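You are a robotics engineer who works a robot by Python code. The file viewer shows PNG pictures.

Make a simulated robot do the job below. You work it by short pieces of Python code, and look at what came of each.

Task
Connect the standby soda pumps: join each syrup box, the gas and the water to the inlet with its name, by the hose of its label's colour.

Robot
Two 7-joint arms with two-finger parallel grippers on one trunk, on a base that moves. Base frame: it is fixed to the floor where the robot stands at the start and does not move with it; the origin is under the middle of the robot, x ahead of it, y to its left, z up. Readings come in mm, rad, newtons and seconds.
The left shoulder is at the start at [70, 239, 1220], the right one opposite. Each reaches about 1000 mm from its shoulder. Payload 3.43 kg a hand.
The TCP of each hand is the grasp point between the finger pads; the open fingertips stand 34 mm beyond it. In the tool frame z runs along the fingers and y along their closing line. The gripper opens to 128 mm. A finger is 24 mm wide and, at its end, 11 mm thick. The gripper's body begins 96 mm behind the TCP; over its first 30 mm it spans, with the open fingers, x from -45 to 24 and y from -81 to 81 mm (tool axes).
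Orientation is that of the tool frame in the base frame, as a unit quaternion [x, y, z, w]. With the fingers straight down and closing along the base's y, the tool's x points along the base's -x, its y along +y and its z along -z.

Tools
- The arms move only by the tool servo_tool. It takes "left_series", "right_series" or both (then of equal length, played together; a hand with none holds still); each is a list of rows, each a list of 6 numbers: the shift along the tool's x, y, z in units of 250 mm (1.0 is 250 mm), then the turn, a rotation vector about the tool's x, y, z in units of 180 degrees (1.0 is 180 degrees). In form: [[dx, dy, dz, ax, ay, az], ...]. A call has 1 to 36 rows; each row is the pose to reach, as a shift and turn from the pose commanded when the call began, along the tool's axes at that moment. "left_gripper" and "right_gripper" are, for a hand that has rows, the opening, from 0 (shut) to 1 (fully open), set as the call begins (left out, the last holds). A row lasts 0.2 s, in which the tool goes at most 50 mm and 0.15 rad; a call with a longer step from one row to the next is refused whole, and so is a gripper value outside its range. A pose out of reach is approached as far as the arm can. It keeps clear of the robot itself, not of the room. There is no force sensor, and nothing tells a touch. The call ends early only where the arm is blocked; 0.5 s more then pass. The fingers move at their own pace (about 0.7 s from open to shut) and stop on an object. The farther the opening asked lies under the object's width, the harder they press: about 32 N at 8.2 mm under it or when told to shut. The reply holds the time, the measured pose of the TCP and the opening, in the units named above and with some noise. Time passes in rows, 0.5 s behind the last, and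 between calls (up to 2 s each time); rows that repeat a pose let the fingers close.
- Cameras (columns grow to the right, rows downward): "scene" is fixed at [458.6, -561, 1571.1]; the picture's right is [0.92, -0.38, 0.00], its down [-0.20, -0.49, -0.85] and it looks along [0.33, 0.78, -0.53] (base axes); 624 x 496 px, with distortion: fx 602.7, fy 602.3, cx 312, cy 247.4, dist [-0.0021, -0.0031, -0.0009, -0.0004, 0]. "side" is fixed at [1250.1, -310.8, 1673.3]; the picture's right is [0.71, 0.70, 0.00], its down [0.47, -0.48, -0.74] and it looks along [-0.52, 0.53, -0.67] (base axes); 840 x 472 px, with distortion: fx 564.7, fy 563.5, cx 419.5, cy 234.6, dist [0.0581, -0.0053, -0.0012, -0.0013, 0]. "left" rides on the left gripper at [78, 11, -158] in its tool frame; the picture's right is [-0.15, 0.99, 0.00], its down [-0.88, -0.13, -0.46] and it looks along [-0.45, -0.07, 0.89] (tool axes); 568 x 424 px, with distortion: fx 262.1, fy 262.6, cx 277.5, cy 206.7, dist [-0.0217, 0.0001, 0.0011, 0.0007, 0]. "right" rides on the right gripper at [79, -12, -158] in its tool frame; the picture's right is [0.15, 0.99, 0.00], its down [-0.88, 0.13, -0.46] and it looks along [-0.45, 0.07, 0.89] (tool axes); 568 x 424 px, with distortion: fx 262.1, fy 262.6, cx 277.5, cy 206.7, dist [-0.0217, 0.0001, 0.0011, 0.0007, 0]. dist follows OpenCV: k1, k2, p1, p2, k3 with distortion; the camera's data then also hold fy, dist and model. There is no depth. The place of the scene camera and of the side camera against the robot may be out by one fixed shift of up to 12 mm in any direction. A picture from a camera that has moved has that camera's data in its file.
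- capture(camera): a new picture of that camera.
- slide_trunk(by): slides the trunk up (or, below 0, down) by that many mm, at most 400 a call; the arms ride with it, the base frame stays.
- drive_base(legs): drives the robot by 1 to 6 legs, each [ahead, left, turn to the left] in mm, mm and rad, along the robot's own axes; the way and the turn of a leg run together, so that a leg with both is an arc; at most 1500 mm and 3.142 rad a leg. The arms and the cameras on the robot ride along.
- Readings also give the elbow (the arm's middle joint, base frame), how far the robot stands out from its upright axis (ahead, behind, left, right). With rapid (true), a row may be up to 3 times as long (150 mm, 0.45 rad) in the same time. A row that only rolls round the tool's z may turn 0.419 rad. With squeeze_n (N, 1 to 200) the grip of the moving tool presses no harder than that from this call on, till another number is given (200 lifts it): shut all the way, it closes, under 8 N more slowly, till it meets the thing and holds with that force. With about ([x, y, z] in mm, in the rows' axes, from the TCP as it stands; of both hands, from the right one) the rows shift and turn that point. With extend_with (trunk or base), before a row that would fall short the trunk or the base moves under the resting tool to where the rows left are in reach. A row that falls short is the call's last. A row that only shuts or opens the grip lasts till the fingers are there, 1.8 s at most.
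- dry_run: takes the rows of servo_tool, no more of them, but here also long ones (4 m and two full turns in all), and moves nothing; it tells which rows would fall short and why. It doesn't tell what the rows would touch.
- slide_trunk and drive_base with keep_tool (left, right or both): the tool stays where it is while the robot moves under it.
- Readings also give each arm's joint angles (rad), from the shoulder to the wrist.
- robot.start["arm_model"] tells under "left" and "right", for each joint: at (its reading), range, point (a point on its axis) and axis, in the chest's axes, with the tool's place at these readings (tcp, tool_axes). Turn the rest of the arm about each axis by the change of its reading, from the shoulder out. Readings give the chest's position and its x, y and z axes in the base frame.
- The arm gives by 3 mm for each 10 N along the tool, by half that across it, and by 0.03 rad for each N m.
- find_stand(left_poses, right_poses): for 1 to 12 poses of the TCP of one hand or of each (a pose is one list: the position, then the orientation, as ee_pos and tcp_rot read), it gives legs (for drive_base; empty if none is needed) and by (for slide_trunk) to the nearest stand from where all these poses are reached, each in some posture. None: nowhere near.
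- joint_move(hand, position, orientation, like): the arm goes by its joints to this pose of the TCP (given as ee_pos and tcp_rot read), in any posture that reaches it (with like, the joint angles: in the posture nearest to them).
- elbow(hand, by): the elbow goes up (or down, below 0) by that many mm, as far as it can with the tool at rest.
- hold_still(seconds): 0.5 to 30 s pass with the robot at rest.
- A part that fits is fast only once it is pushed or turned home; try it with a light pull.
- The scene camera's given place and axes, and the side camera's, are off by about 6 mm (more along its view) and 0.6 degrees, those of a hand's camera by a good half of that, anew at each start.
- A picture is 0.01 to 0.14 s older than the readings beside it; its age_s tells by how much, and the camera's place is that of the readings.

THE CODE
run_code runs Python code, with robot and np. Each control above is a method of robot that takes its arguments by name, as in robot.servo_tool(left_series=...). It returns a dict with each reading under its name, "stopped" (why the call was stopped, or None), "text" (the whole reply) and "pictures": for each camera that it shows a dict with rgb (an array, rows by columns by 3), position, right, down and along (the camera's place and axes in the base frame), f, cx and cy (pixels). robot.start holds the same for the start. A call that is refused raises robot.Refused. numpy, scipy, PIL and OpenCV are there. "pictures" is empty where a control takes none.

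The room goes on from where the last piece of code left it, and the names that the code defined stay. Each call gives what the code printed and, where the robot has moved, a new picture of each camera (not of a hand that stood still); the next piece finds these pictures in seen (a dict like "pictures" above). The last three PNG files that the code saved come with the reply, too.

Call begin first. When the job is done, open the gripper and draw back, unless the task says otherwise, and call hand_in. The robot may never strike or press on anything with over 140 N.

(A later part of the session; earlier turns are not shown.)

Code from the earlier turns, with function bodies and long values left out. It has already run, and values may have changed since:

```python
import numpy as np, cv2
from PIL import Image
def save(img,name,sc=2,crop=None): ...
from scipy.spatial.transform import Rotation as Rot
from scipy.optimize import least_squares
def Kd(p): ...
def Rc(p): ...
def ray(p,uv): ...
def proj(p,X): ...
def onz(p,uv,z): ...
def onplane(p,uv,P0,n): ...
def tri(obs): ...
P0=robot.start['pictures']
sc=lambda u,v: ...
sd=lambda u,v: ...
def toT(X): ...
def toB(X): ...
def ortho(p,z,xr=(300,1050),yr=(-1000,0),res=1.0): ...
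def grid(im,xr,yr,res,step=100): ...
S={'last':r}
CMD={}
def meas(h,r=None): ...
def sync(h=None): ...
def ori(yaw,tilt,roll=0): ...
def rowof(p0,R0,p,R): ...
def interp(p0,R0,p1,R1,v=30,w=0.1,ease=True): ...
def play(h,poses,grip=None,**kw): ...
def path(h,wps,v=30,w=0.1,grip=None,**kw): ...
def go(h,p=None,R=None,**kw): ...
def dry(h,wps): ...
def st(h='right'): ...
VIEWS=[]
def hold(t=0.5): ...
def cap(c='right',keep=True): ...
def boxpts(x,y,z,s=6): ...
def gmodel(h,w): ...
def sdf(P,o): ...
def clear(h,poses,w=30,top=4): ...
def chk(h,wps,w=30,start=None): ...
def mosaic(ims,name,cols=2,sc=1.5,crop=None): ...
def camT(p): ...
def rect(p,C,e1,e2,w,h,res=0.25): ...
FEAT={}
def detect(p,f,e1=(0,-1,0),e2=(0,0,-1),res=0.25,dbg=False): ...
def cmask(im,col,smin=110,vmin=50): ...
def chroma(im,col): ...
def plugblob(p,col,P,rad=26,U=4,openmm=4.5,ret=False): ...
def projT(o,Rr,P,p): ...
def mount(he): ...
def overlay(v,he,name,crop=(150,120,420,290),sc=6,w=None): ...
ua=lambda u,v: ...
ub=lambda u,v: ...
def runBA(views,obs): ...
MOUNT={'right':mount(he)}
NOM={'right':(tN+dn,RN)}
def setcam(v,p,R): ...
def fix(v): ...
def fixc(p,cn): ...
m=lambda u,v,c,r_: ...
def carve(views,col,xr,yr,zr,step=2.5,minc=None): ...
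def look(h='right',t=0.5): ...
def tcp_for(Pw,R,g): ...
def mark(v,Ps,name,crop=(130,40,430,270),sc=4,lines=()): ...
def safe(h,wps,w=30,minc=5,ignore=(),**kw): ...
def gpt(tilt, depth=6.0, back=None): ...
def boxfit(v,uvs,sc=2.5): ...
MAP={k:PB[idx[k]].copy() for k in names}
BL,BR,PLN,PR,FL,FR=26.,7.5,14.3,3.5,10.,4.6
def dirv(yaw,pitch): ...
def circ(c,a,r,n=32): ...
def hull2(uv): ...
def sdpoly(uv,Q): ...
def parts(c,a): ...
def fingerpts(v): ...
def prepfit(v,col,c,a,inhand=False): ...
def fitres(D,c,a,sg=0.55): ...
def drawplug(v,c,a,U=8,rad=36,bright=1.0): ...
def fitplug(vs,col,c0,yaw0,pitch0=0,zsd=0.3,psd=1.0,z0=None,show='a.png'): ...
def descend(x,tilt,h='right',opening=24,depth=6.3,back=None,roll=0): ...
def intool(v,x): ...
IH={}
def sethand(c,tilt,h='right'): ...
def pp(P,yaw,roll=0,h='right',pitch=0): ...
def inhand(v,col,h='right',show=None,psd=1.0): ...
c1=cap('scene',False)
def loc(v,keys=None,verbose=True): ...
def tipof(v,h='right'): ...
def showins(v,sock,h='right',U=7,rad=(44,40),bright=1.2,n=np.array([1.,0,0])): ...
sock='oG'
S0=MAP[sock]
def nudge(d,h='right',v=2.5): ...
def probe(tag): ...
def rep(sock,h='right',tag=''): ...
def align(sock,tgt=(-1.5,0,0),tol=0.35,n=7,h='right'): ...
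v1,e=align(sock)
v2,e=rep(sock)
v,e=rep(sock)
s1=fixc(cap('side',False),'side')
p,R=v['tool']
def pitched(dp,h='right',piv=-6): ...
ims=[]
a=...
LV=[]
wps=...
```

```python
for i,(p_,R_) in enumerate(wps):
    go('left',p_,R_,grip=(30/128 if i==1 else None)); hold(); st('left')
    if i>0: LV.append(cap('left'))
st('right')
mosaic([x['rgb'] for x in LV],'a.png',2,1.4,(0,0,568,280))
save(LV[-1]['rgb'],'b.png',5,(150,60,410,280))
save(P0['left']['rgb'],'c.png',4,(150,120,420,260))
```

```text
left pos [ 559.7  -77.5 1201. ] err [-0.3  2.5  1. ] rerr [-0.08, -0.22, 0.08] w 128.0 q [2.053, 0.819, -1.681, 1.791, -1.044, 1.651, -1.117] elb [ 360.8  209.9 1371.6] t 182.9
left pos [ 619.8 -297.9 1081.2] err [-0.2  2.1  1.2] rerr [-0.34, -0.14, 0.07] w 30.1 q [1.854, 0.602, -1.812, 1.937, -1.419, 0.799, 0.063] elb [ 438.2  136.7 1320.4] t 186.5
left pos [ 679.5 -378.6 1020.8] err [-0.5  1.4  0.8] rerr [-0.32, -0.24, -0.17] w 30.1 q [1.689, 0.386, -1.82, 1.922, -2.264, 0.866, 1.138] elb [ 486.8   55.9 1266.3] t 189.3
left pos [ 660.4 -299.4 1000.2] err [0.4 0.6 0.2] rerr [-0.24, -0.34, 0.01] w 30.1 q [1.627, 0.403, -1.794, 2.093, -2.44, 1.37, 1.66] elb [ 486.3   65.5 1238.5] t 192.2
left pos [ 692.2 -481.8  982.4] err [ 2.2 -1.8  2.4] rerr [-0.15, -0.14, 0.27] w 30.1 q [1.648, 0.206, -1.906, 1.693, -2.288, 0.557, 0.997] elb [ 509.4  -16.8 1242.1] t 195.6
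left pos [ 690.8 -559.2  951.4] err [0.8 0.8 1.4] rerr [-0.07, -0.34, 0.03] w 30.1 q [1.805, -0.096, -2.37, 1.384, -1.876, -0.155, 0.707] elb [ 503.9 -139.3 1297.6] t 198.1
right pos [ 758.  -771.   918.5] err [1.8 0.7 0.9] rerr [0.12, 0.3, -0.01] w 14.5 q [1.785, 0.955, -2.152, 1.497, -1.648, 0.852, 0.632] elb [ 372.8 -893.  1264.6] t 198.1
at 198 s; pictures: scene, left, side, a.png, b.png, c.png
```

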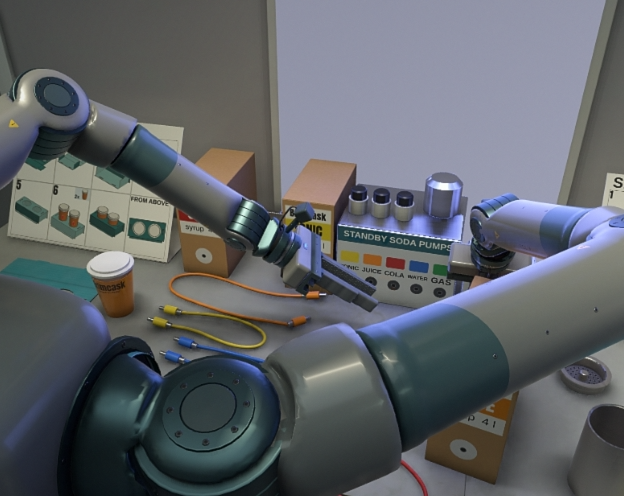

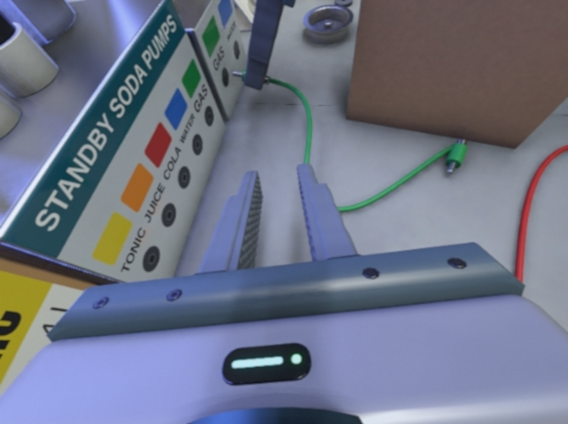

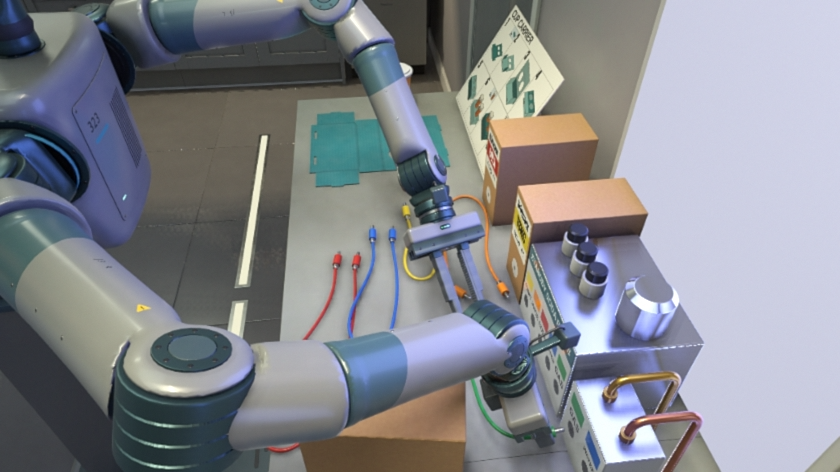

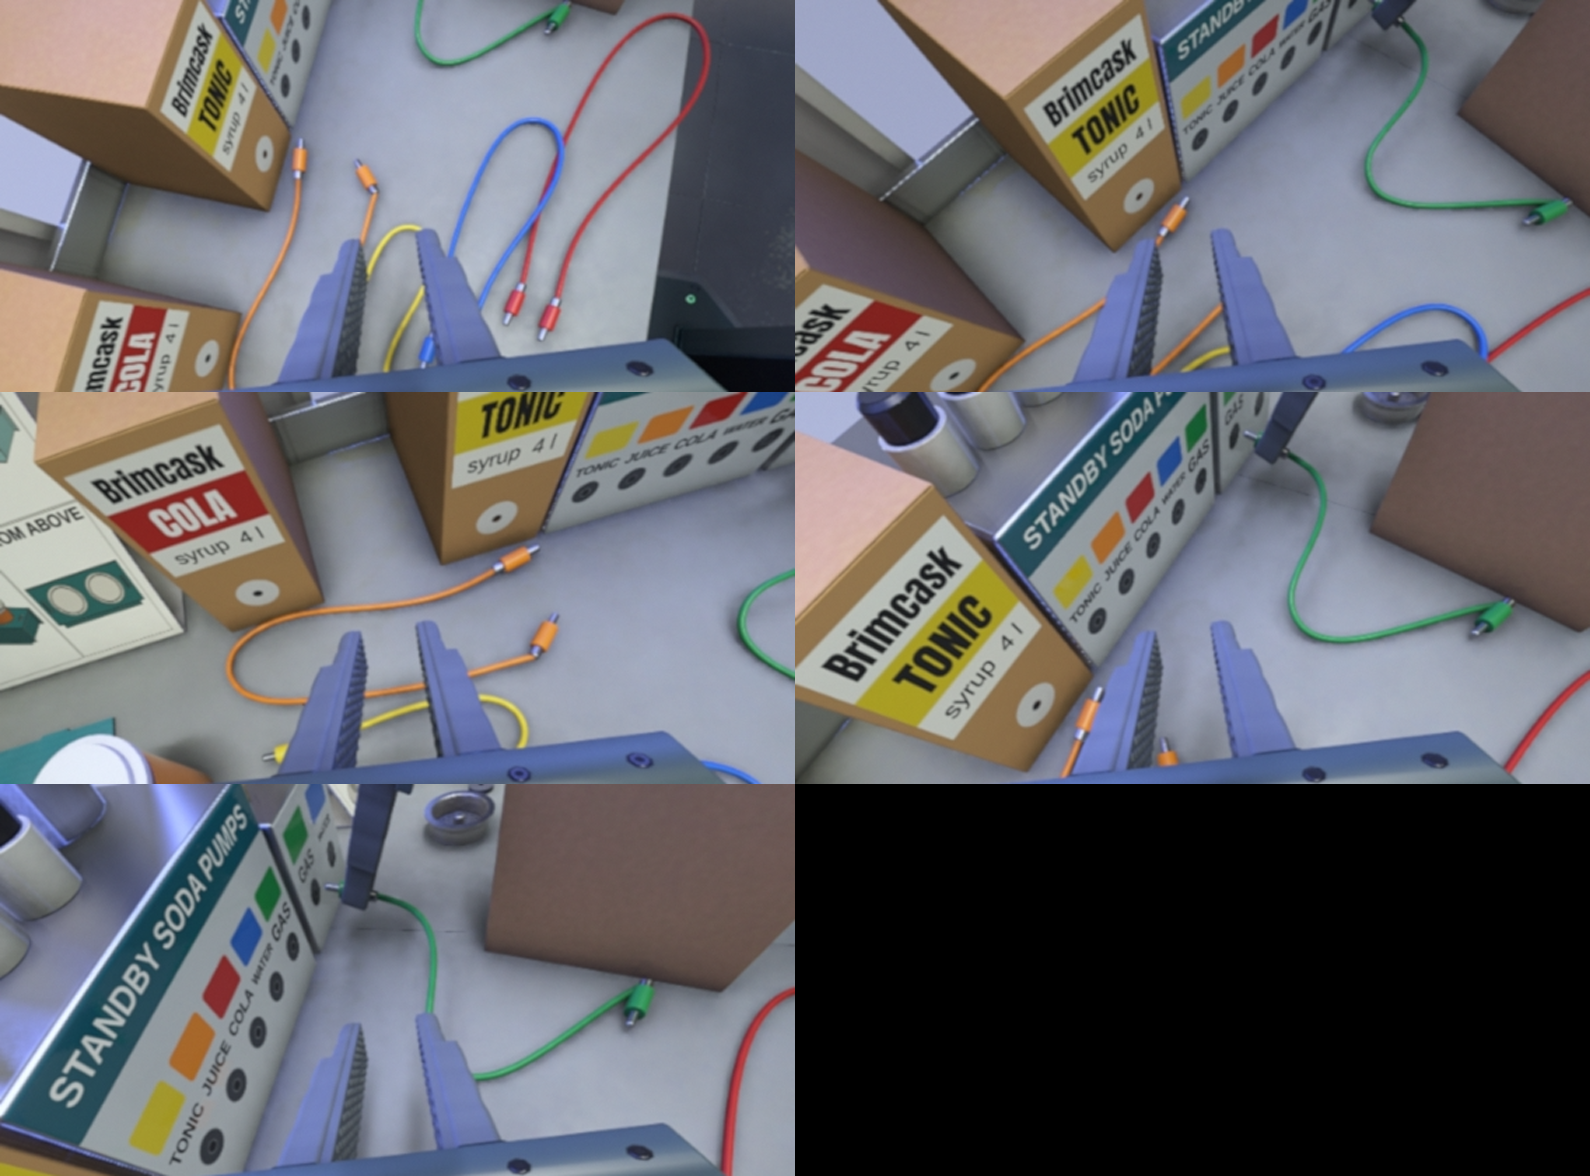

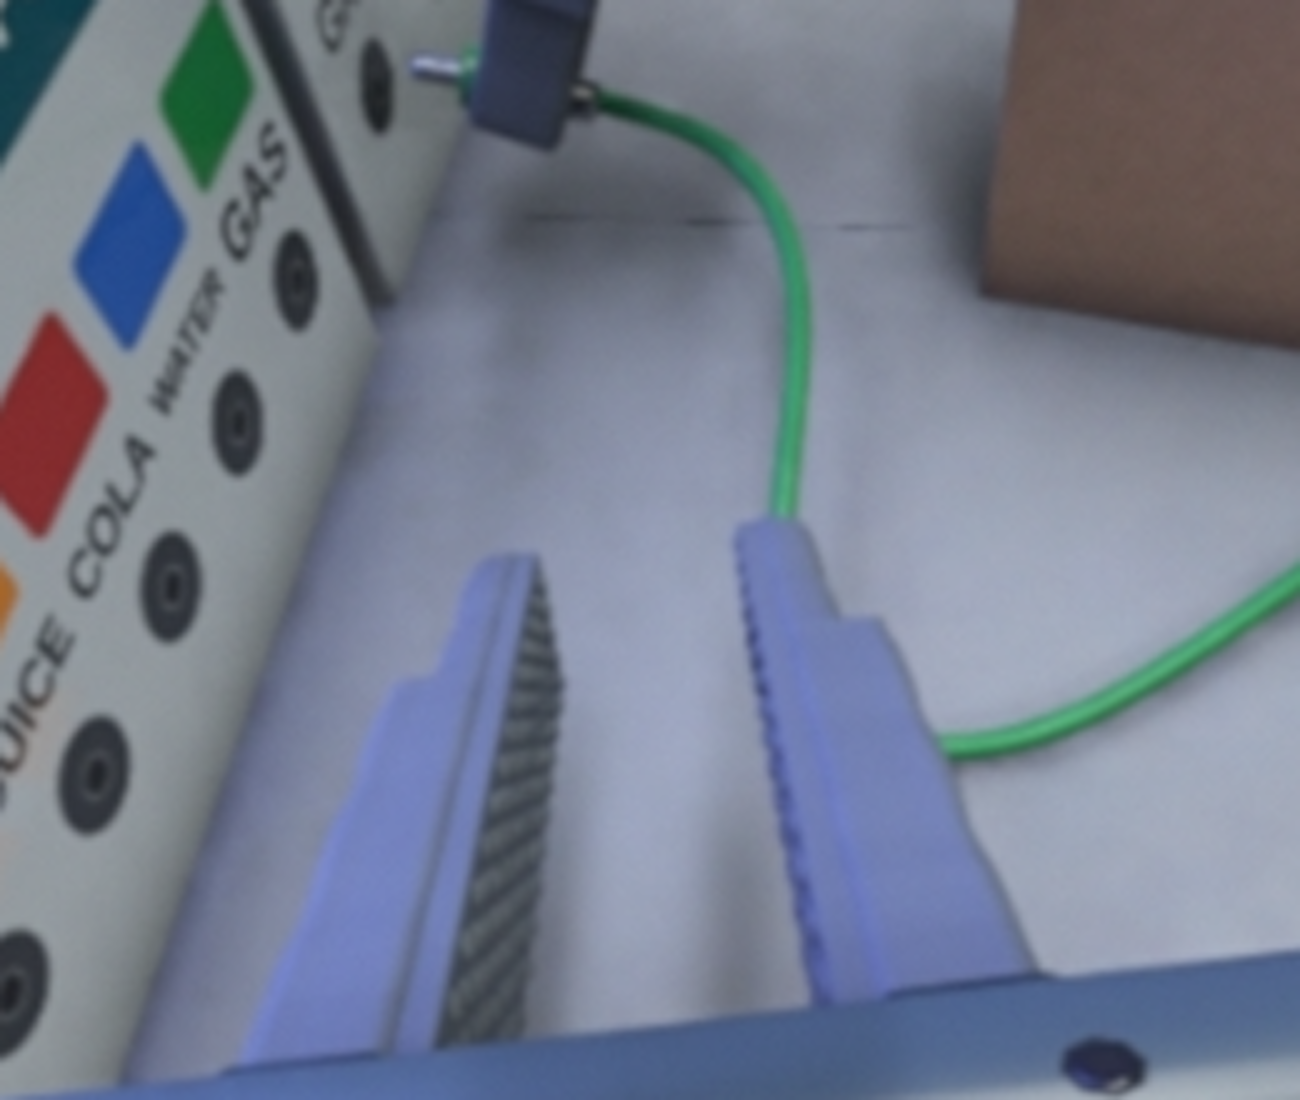

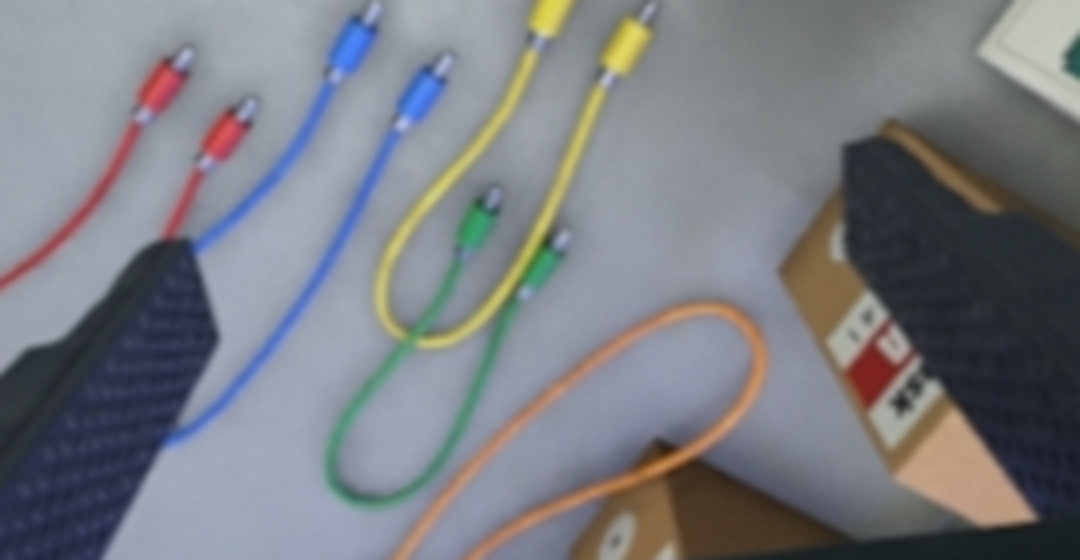

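```python
tL=np.array([78,11,-158.]); RL=Rot.from_matrix([v['tcp'][1].T@camT(v)[1] for v in LV]).mean().as_matrix()
print(np.mean([v['tcp'][1].T@(camT(v)[0]-v['tcp'][0]) for v in LV],0))
uc=lambda u,v:((u+.5)/5-.5+150,(v+.5)/5-.5+60); ud=lambda u,v:((u+.5)/4-.5+150,(v+.5)/4-.5+120)
FTL=[([12,-15.05,34],uc(538,553)),([-12,-15.05,34],uc(566,685)),([12,15.05,34],uc(738,524)),([12,-64,34],ud(190,238)),([-12,-64,34],ud(219,338)),([12,64,34],ud(843,146)),([-12,64,34],ud(845,238))]
def mountL(he): return tL+he[:3], Rot.from_rotvec(np.radians(he[3:])).as_matrix()@RL
NOM['left']=(tL,RL)
f=lambda x:np.r_[((projT(*mountL(x),np.array([a[0] for a in FTL],float),LV[0])-np.array([a[1] for a in FTL]))/0.6).ravel(),x[:3]/4,x[3:]/0.4]
heL=least_squares(f,np.zeros(6)).x; print(heL); MOUNT['left']=mountL(heL)
for it in range(2):
    LF=[fix(v) for v in LV]; ob=[]
    for i,vv in enumerate(LF):
        for k,ft in FEAT.items():
            try: d=detect(vv,ft)
            except Exception: d=None
            if d is not None and np.linalg.norm(d[1]-ft['P'])<7 and not(k in('oG','oW') and i<4): ob.append((i,k,d[0],0.25 if k[0]!='L' else 0.5))
    def res(x):
        out=[f(x[:6])]; t,Rm=mountL(x[:6])
        for i,vv in enumerate(LF):
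            d=x[6+6*i:12+6*i]; p=vv['tool'][0]+d[:3]; R=Rot.from_rotvec(np.radians(d[3:])).as_matrix()@vv['tool'][1]; o=[b for b in ob if b[0]==i]
            out+=[d[:3]/0.6,d[3:]/0.06,((projT(p+R@t,R@Rm,np.array([MAP[b[1]] for b in o]),vv)-np.array([b[2] for b in o]))/np.array([b[3] for b in o])[:,None]).ravel()]
        return np.concatenate(out)
    s_=least_squares(res,np.r_[heL,np.zeros(6*len(LV))],loss='soft_l1'); heL=s_.x[:6]; MOUNT['left']=mountL(heL)
    print(len(ob),s_.cost,heL.round(2).tolist()); print(s_.x[6:].reshape(-1,6))
vl=loc(fix(LV[-1])); vr=loc(look('right'))
def side_overlay(vl,vr,sock,cs=None,h='right',U=10,rad=(42,28),bright=1.3,n=np.array([1.,0,0])):
    p,R=vr['tool']; c=p+R@IH[h]['c']; a=R@IH[h]['a']; o,C=camT(vl); uv=projT(o,C,c+a*8,vl)[0]; u0,v0=int(uv[0])-rad[0],int(uv[1])-rad[1]
    big=cv2.copyMakeBorder(vl['rgb'],100,100,100,100,cv2.BORDER_CONSTANT)
    im=cv2.resize(big[v0+100:v0+100+2*rad[1],u0+100:u0+100+2*rad[0]],None,fx=U,fy=U,interpolation=cv2.INTER_CUBIC); im=np.clip(im*bright,0,255).astype(np.uint8); raw=im.copy()
    T=lambda P:np.round(((projT(o,C,np.array(P,float),vl)-[u0,v0]+.5)*U-.5)*16).astype(np.int32)
    for k,P in parts(c,a).items():
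        q=T(P); cv2.polylines(im,[q[hull2(q/16.)]],True,(255,0,255),1,cv2.LINE_AA,4)
    s_=np.sign((o-p)@R[:,1]); y=s_*(vr['w']/2+11)
    cv2.polylines(im,[T(np.array([[12,y,5],[12,y,34],[-12,y,34],[-12,y,5]])@R.T+p)],False,(255,255,0),1,cv2.LINE_AA,4)
    if sock:
        for r_ in(3.6,12 if sock[0] in'io' else 18.5): cv2.polylines(im,[T(circ(MAP[sock],n,r_))],True,(0,255,255),1,cv2.LINE_AA,4)
    S['so']=(u0,v0,U)
    return np.hstack([raw,im])
Image.fromarray(side_overlay(vl,vr,'oG')).save('a.png'); print(S['so'])
```

```text
[  77.4   10.6 -159.1]
[-0.6 -1.6 -1.9 -0.3 -0.4  0.4]
45 19.629303445876534 [-1.45, -0.45, -2.87, 0.12, -0.07, 0.14]
[[ 0.2 -0.2 -0.2 -0.   0.   0. ]
 [-0.2  0.1 -0.4  0.   0.  -0. ]
 [-0.5 -0.3 -0.1  0.   0.  -0. ]
 [-0.2  0.4  0.3 -0.  -0.   0. ]
 [-0.2  0.8  0.1 -0.  -0.   0. ]]
53 22.255804352527267 [-1.42, -0.31, -2.79, 0.14, -0.07, 0.14]
[[ 0.3 -0.3 -0.4  0.   0.   0. ]
 [-0.2  0.1 -0.4  0.   0.  -0. ]
 [-0.5 -0.4 -0.   0.   0.  -0. ]
 [-0.2  0.4  0.3 -0.  -0.   0. ]
 [-0.2  0.9  0.3 -0.  -0.   0. ]]
 loc ['iT', 'iJ', 'iC', 'iW', 'iG', 'oG', 'LiT', 'LiJ', 'LiC', 'LiW', 'LiG', 'LoG'] [-0.18, 0.82, 0.17] [-0.01, -0.0, 0.01] rms 0.1
 loc ['iW', 'iG', 'oG', 'oW', 'LiW', 'LiG', 'LoG', 'LoW'] [0.77, -0.24, 0.45] [0.0, -0.01, -0.04] rms 0.13
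(204, 47, 10)
at 199 s; pictures: scene, side, a.png
```

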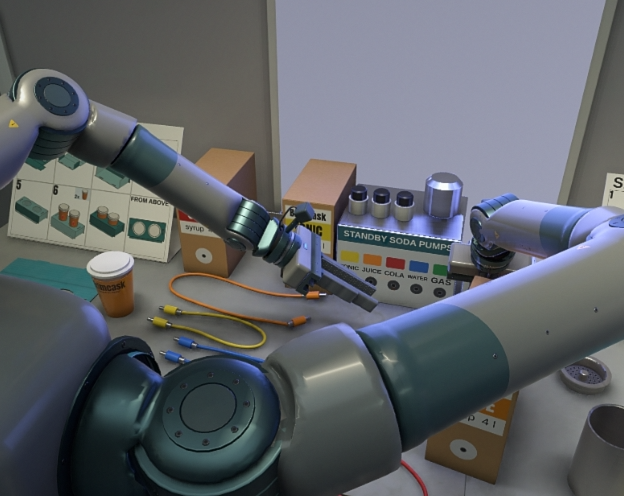

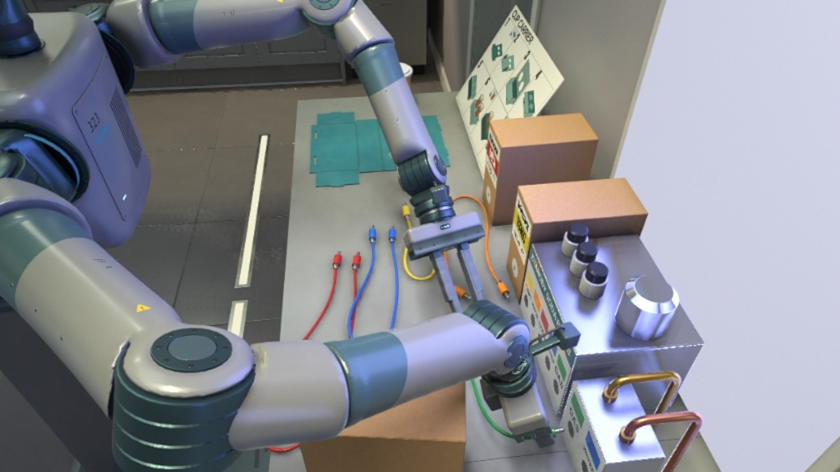

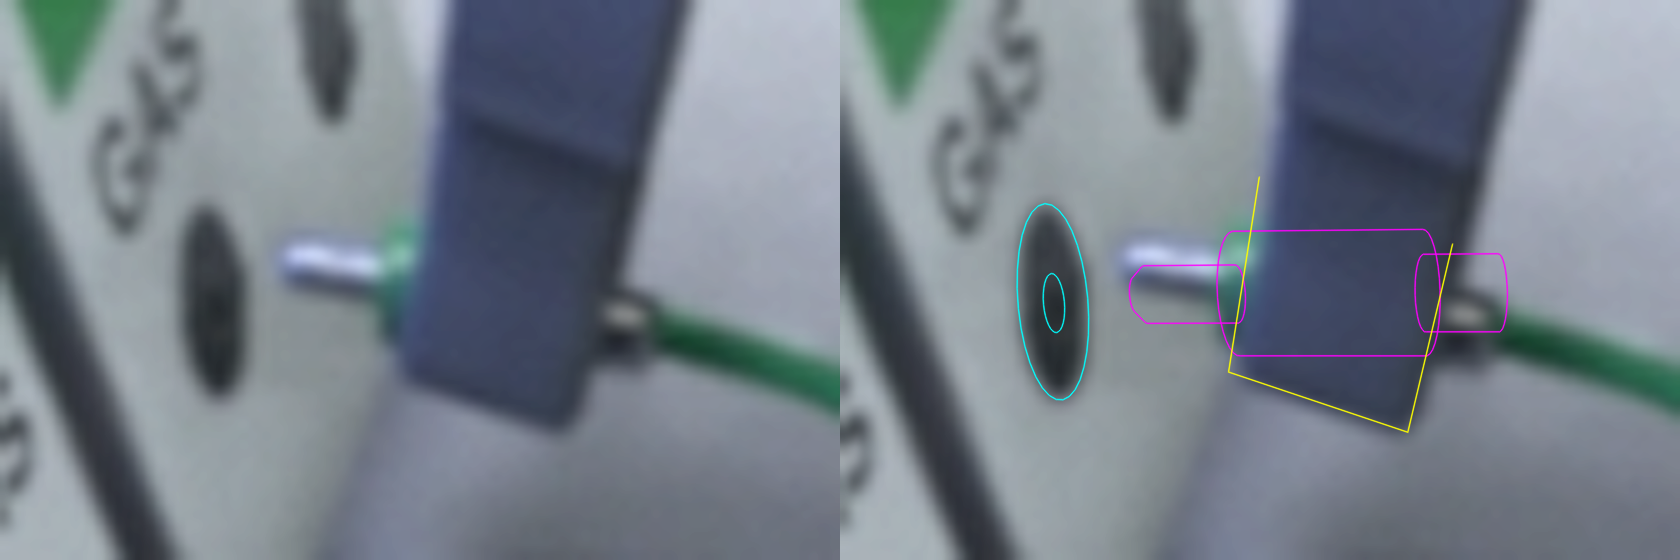

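```python
def fromside(vl,vr,tipuv,feruv,h='right',set_=True,y0=0.1):
    u0,v0,U=S['so']; p,R=vr['tool']; Q=[]
    for a,b in(tipuv,feruv):
        X=toT(onplane(vl,((a+.5)/U-.5+u0,(b+.5)/U-.5+v0),toB(p+R[:,1]*y0),toB(R[:,1]))); Q.append(R.T@(X-p))
    d=Q[0]-Q[1]; L=np.linalg.norm(d); d/=L; tilt=np.degrees(np.arctan2(d[2],d[0])); c=(Q[0]+Q[1])/2-d*(PLN-FL)/2
    print('tip',Q[0],'fer',Q[1],'L',round(L,1),'tilt',round(tilt,1),'c',c)
    if set_: sethand(c,tilt,h)
    return c,tilt
fromside(vl,vr,(279,261),(660,331))
im1=side_overlay(vl,vr,'oG')
vv=[fix(x) for x in VIEWS if 14<x['w']<15]
p,R=vv[1]['tool']; c1f=fixc(c1,'scene'); a22=np.array([np.cos(np.radians(22)),0,np.sin(np.radians(22))])
mosaic([drawplug(c1f,p+R@np.array([3,0,32.7]),R@a22,bright=1.3),drawplug(c1f,p+R@IH['right']['c'],R@IH['right']['a'],bright=1.3),drawplug(vr,vr['tool'][0]+vr['tool'][1]@IH['right']['c'],vr['tool'][1]@IH['right']['a'],bright=1.3)],'b.png',3,1)
hold(10); vl2=loc(look('left')); vr2=loc(look('right'))
Image.fromarray(np.vstack([im1,side_overlay(vl2,vr2,'oG')])).save('a.png')
```

```text
tip [30.8  0.1 38.6] fer [-19.9   0.1  29.6] L 51.5 tilt 10.1 c [ 3.3  0.1 33.8]
 loc ['iT', 'iJ', 'iC', 'iW', 'iG', 'oG', 'LiT', 'LiJ', 'LiC', 'LiW', 'LiG', 'LoG'] [-0.19, 0.75, 0.24] [-0.0, -0.01, -0.01] rms 0.11
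 loc ['iW', 'iG', 'oG', 'oW', 'LiW', 'LiG', 'LoG', 'LoW'] [0.79, -0.25, 0.4] [0.0, -0.01, -0.04] rms 0.12
at 210 s; pictures: scene, side, b.png, a.png
```

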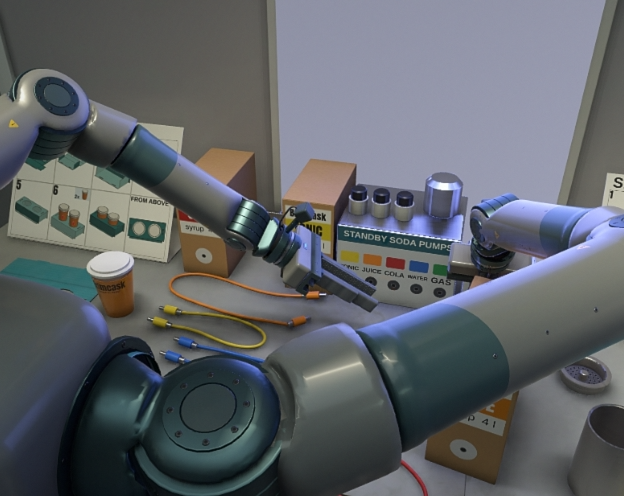

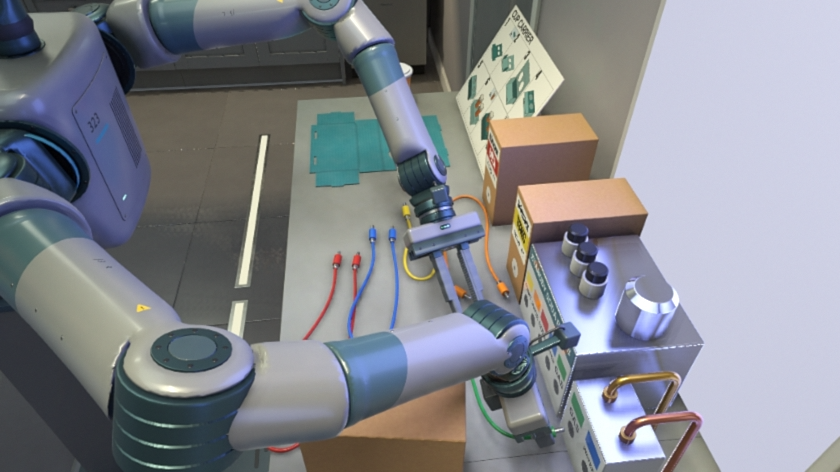

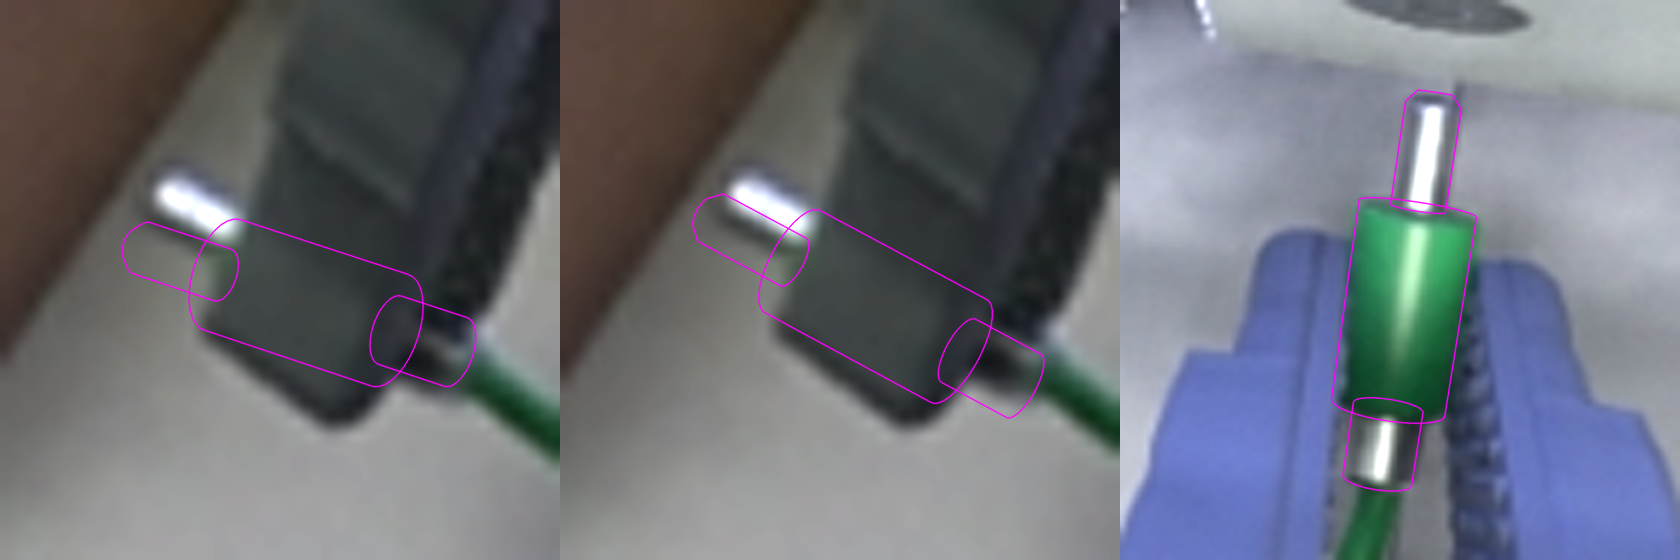

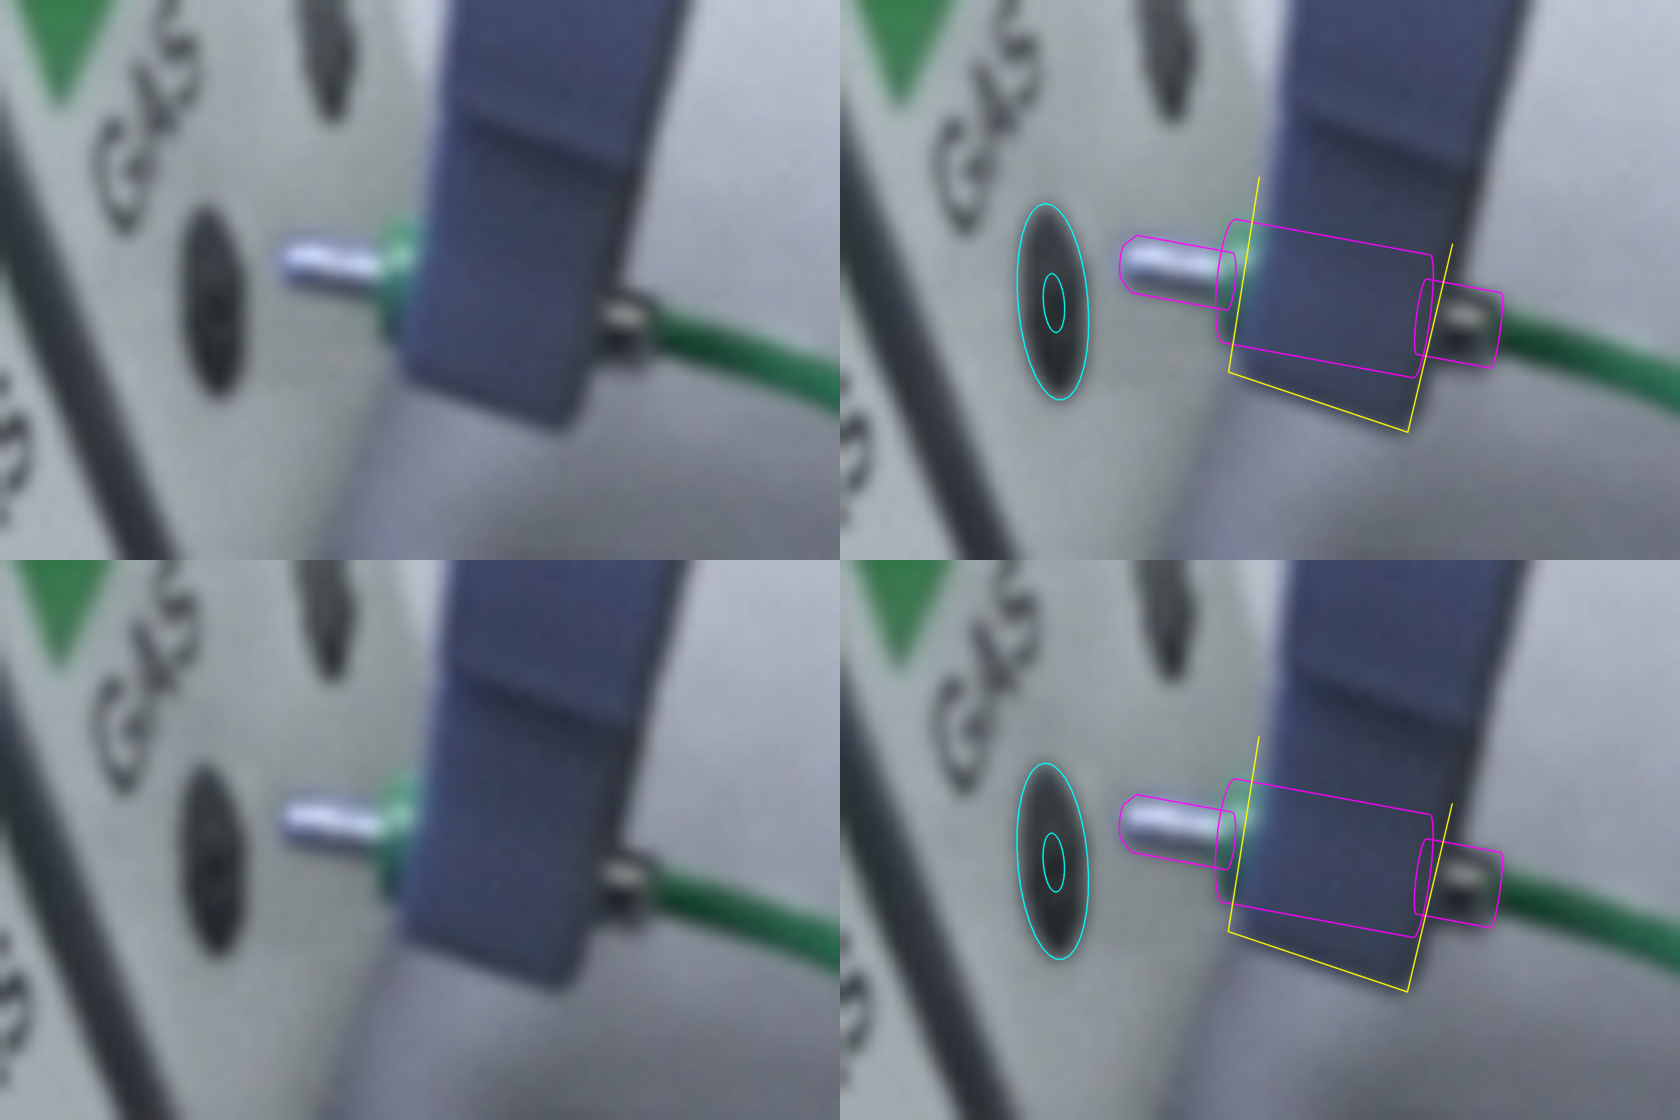

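```python
sethand([3.1,0.1,33.6],10.3)
ref=vr2
B=vr2['tool'][0]-CMD['right'][0]; print(B)
safe('right',[pp(S0+[-37,0,0]-B,0)],15,v=3,w=0.04)
vr=look('right'); vl=loc(look('left')); st()
a=rect(ref,[835,-800,962],[0,-1,0],[-1,0,0],160,80,0.2); b=rect(vr,[835,-800,962],[0,-1,0],[-1,0,0],160,80,0.2)
Image.fromarray(np.vstack([a,b])).save('b.png')
Image.fromarray(side_overlay(vl,vr,'oG')).save('a.png'); print(tipof(vr)-S0)
```

```text
[ 2.  -0.5 -0.5]
Traceback (most recent call last):
  File "code47", line 5, in <module>
    safe('right',[pp(S0+[-37,0,0]-B,0)],15,v=3,w=0.04)
    ~~~~^^^^^^^^^^^^^^^^^^^^^^^^^^^^^^^^^^^^^^^^^^^^^^
TypeError: safe() got multiple values for argument 'w'
at 210 s; pictures: none, as the robot has not moved
```

```python
def safe(h,wps,wid=30,minc=5,ignore=(),**kw):
    c=clear(h,sum([interp(np.array(a[0],float),a[1],np.array(b[0],float),b[1],15,0.08,False) for a,b in zip([CMD[h]]+list(wps[:-1]),wps)],[]),wid,top=8)
    print(c[:4]); bad=[x for x in c if x[1]<minc and x[0] not in ignore]
    d=dry(h,wps)
    if bad or not d.startswith('every'):
        print('NOT MOVED',bad,d); raise RuntimeError('unsafe')
    return path(h,wps,**kw)
safe('right',[pp(S0+[-37,0,0]-B,0)],15,v=3,w=0.04)
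vr=look('right'); vl=loc(look('left')); st()
a=rect(ref,[835,-800,962],[0,-1,0],[-1,0,0],160,80,0.2); b=rect(vr,[835,-800,962],[0,-1,0],[-1,0,0],160,80,0.2)
Image.fromarray(np.vstack([a,b])).save('b.png')
Image.fromarray(side_overlay(vl,vr,'oG')).save('a.png'); print(tipof(vr)-S0)
```

```text
[('body-juice', 22.3), ('cam-tank', 25.2), ('wrist-juice', 27.7), ('finger-supply', 30.4)]
 loc ['iT', 'iJ', 'iC', 'iW', 'iG', 'oG', 'LiT', 'LiJ', 'LiC', 'LiW', 'LiG', 'LoG'] [-0.19, 0.82, 0.26] [-0.0, -0.01, -0.01] rms 0.1
right pos [ 765.  -770.4  920.1] err [ 1.3  0.  -0.3] rerr [-0.01, 0.24, -0.17] w 14.5 q [1.752, 0.845, -2.11, 1.278, -1.408, 1.058, 0.421] elb [ 408.  -858.4 1263.5] t 212.9
[-11.3  -0.2  -0. ]
at 213 s; pictures: scene, right, side, b.png, a.png
```

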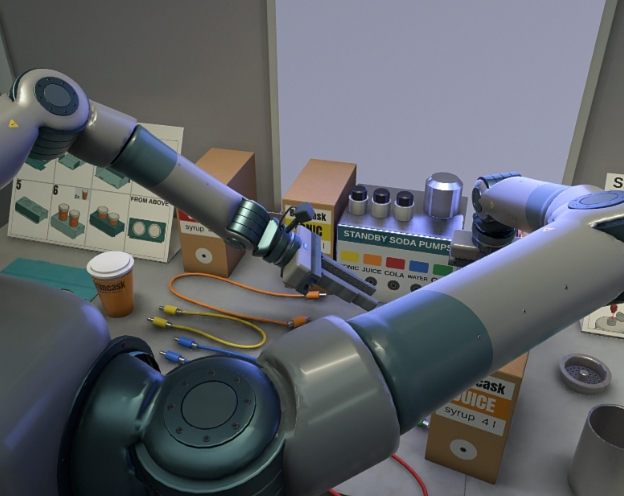

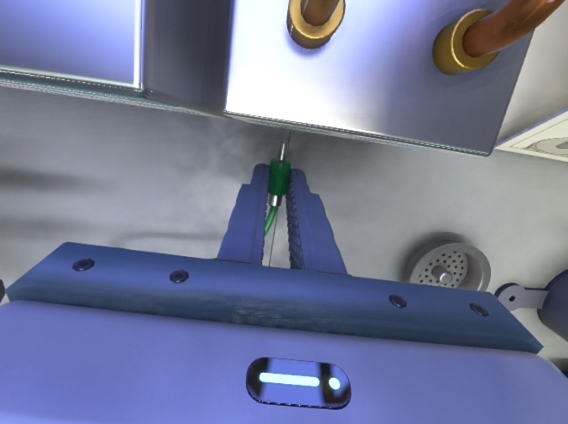

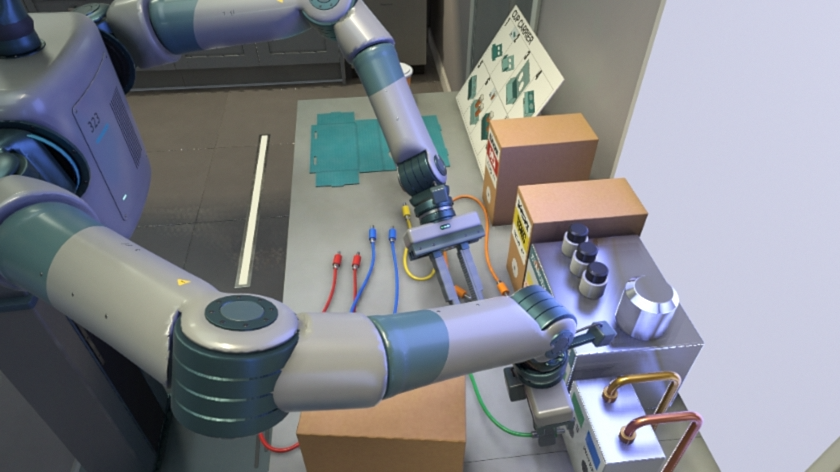

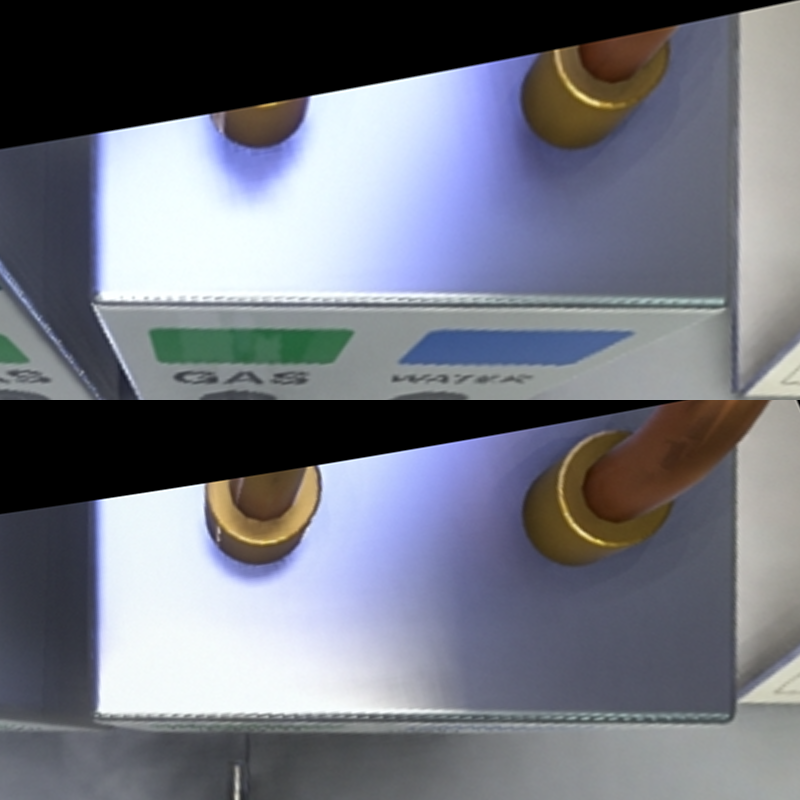

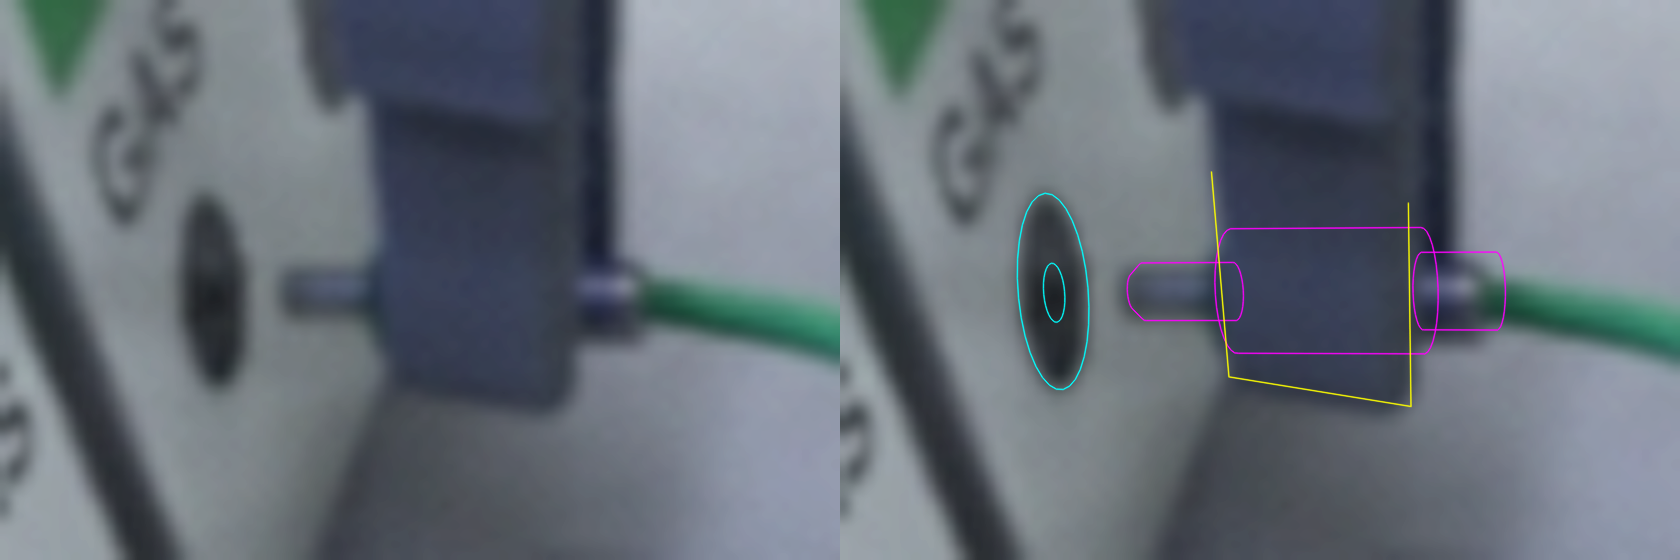

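```python
def both(sock,tag='',locr=True):
    vr=look('right'); vr=loc(vr,verbose=False) if locr else vr; vl=loc(fix(cap('left')),verbose=False); e=tipof(vr)-MAP[sock]
    print(tag,'tip-sock',e.round(2).tolist(),'give',(vr['tool'][0]-CMD['right'][0]).round(1).tolist(),'rot',np.degrees(Rot.from_matrix(vr['tool'][1]@CMD['right'][1].T).as_rotvec()).round(2).tolist(),'w',vr['w'])
    return vr,vl,e
nudge([8.5,0.1,0],v=9); vr,vl,e=both('oG',locr=False); i1=side_overlay(vl,vr,'oG')
b=rect(vr,[835,-800,962],[0,-1,0],[-1,0,0],160,80,0.2)
Image.fromarray(np.vstack([a[150:330],b[150:330]])).save('b.png'); Image.fromarray(i1).save('a.png')
```

```text
tip-sock [-2.66, 0.28, 0.52] give [0.6, -0.3, 0.1] rot [0.11, 0.13, -0.08] w 14.5
at 215 s; pictures: scene, right, side, b.png, a.png
```

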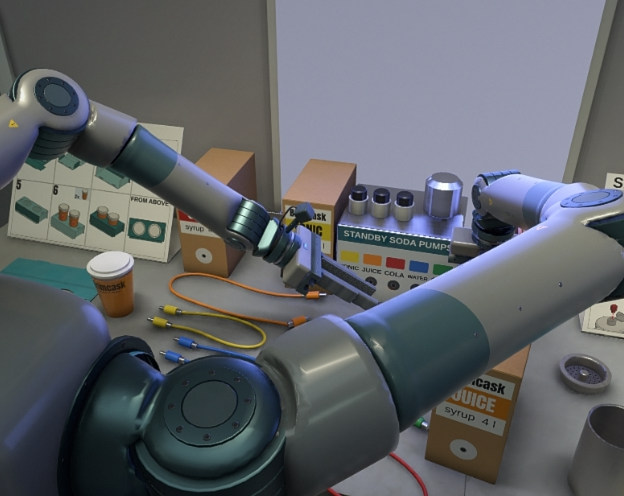

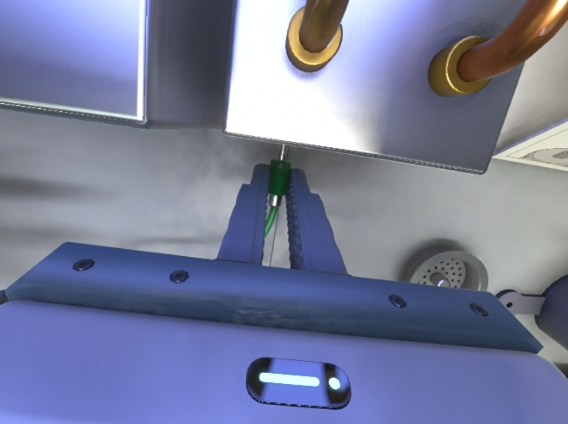

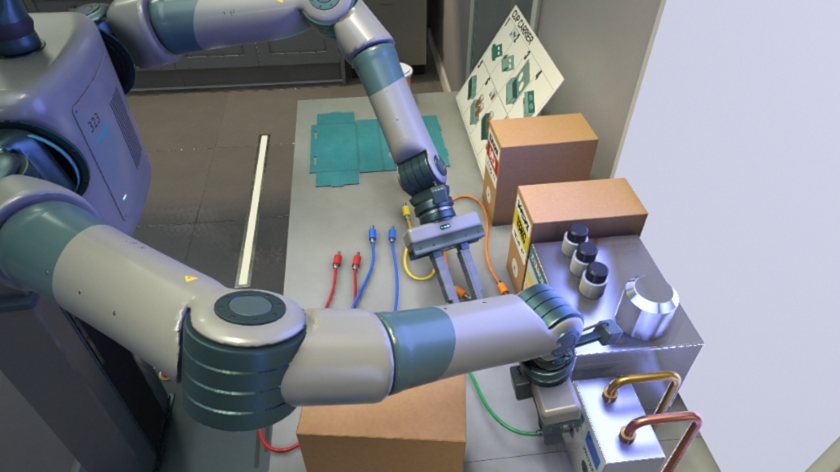

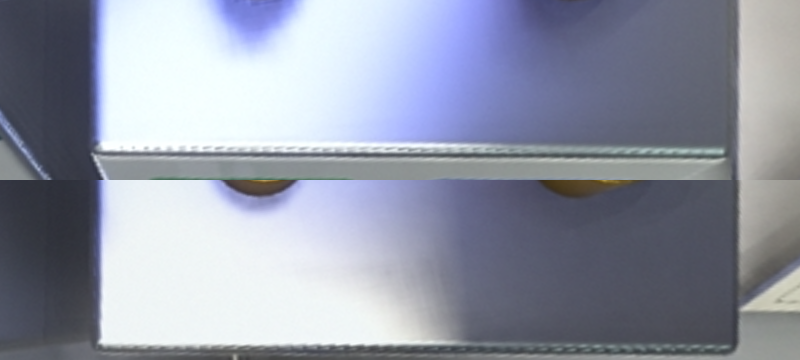

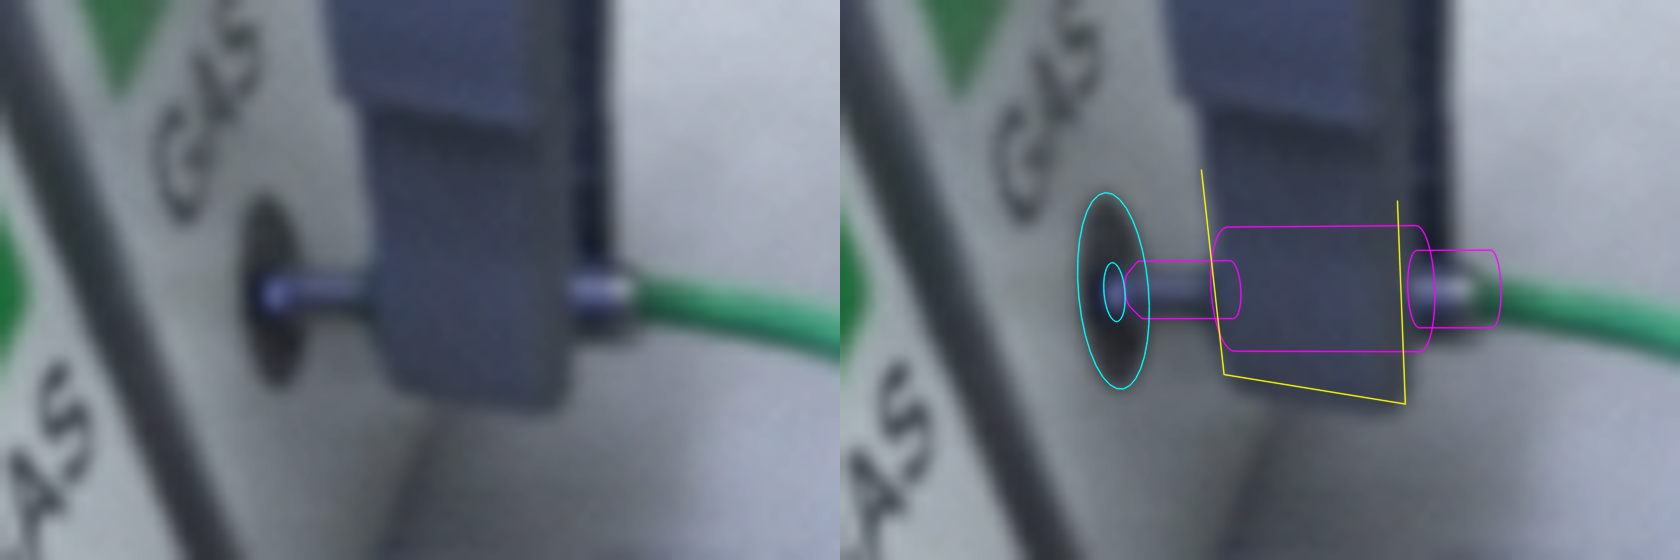

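```python
nudge([6,0,0.2],v=3); vr,vl,e=both('oG',locr=False); i1=side_overlay(vl,vr,'oG'); Image.fromarray(i1).save('a.png')
```

```text
tip-sock [3.03, -1.36, 0.58] give [0.3, -1.8, -0.0] rot [0.01, 0.22, -0.2] w 14.5
at 217 s; pictures: scene, right, side, a.png
```

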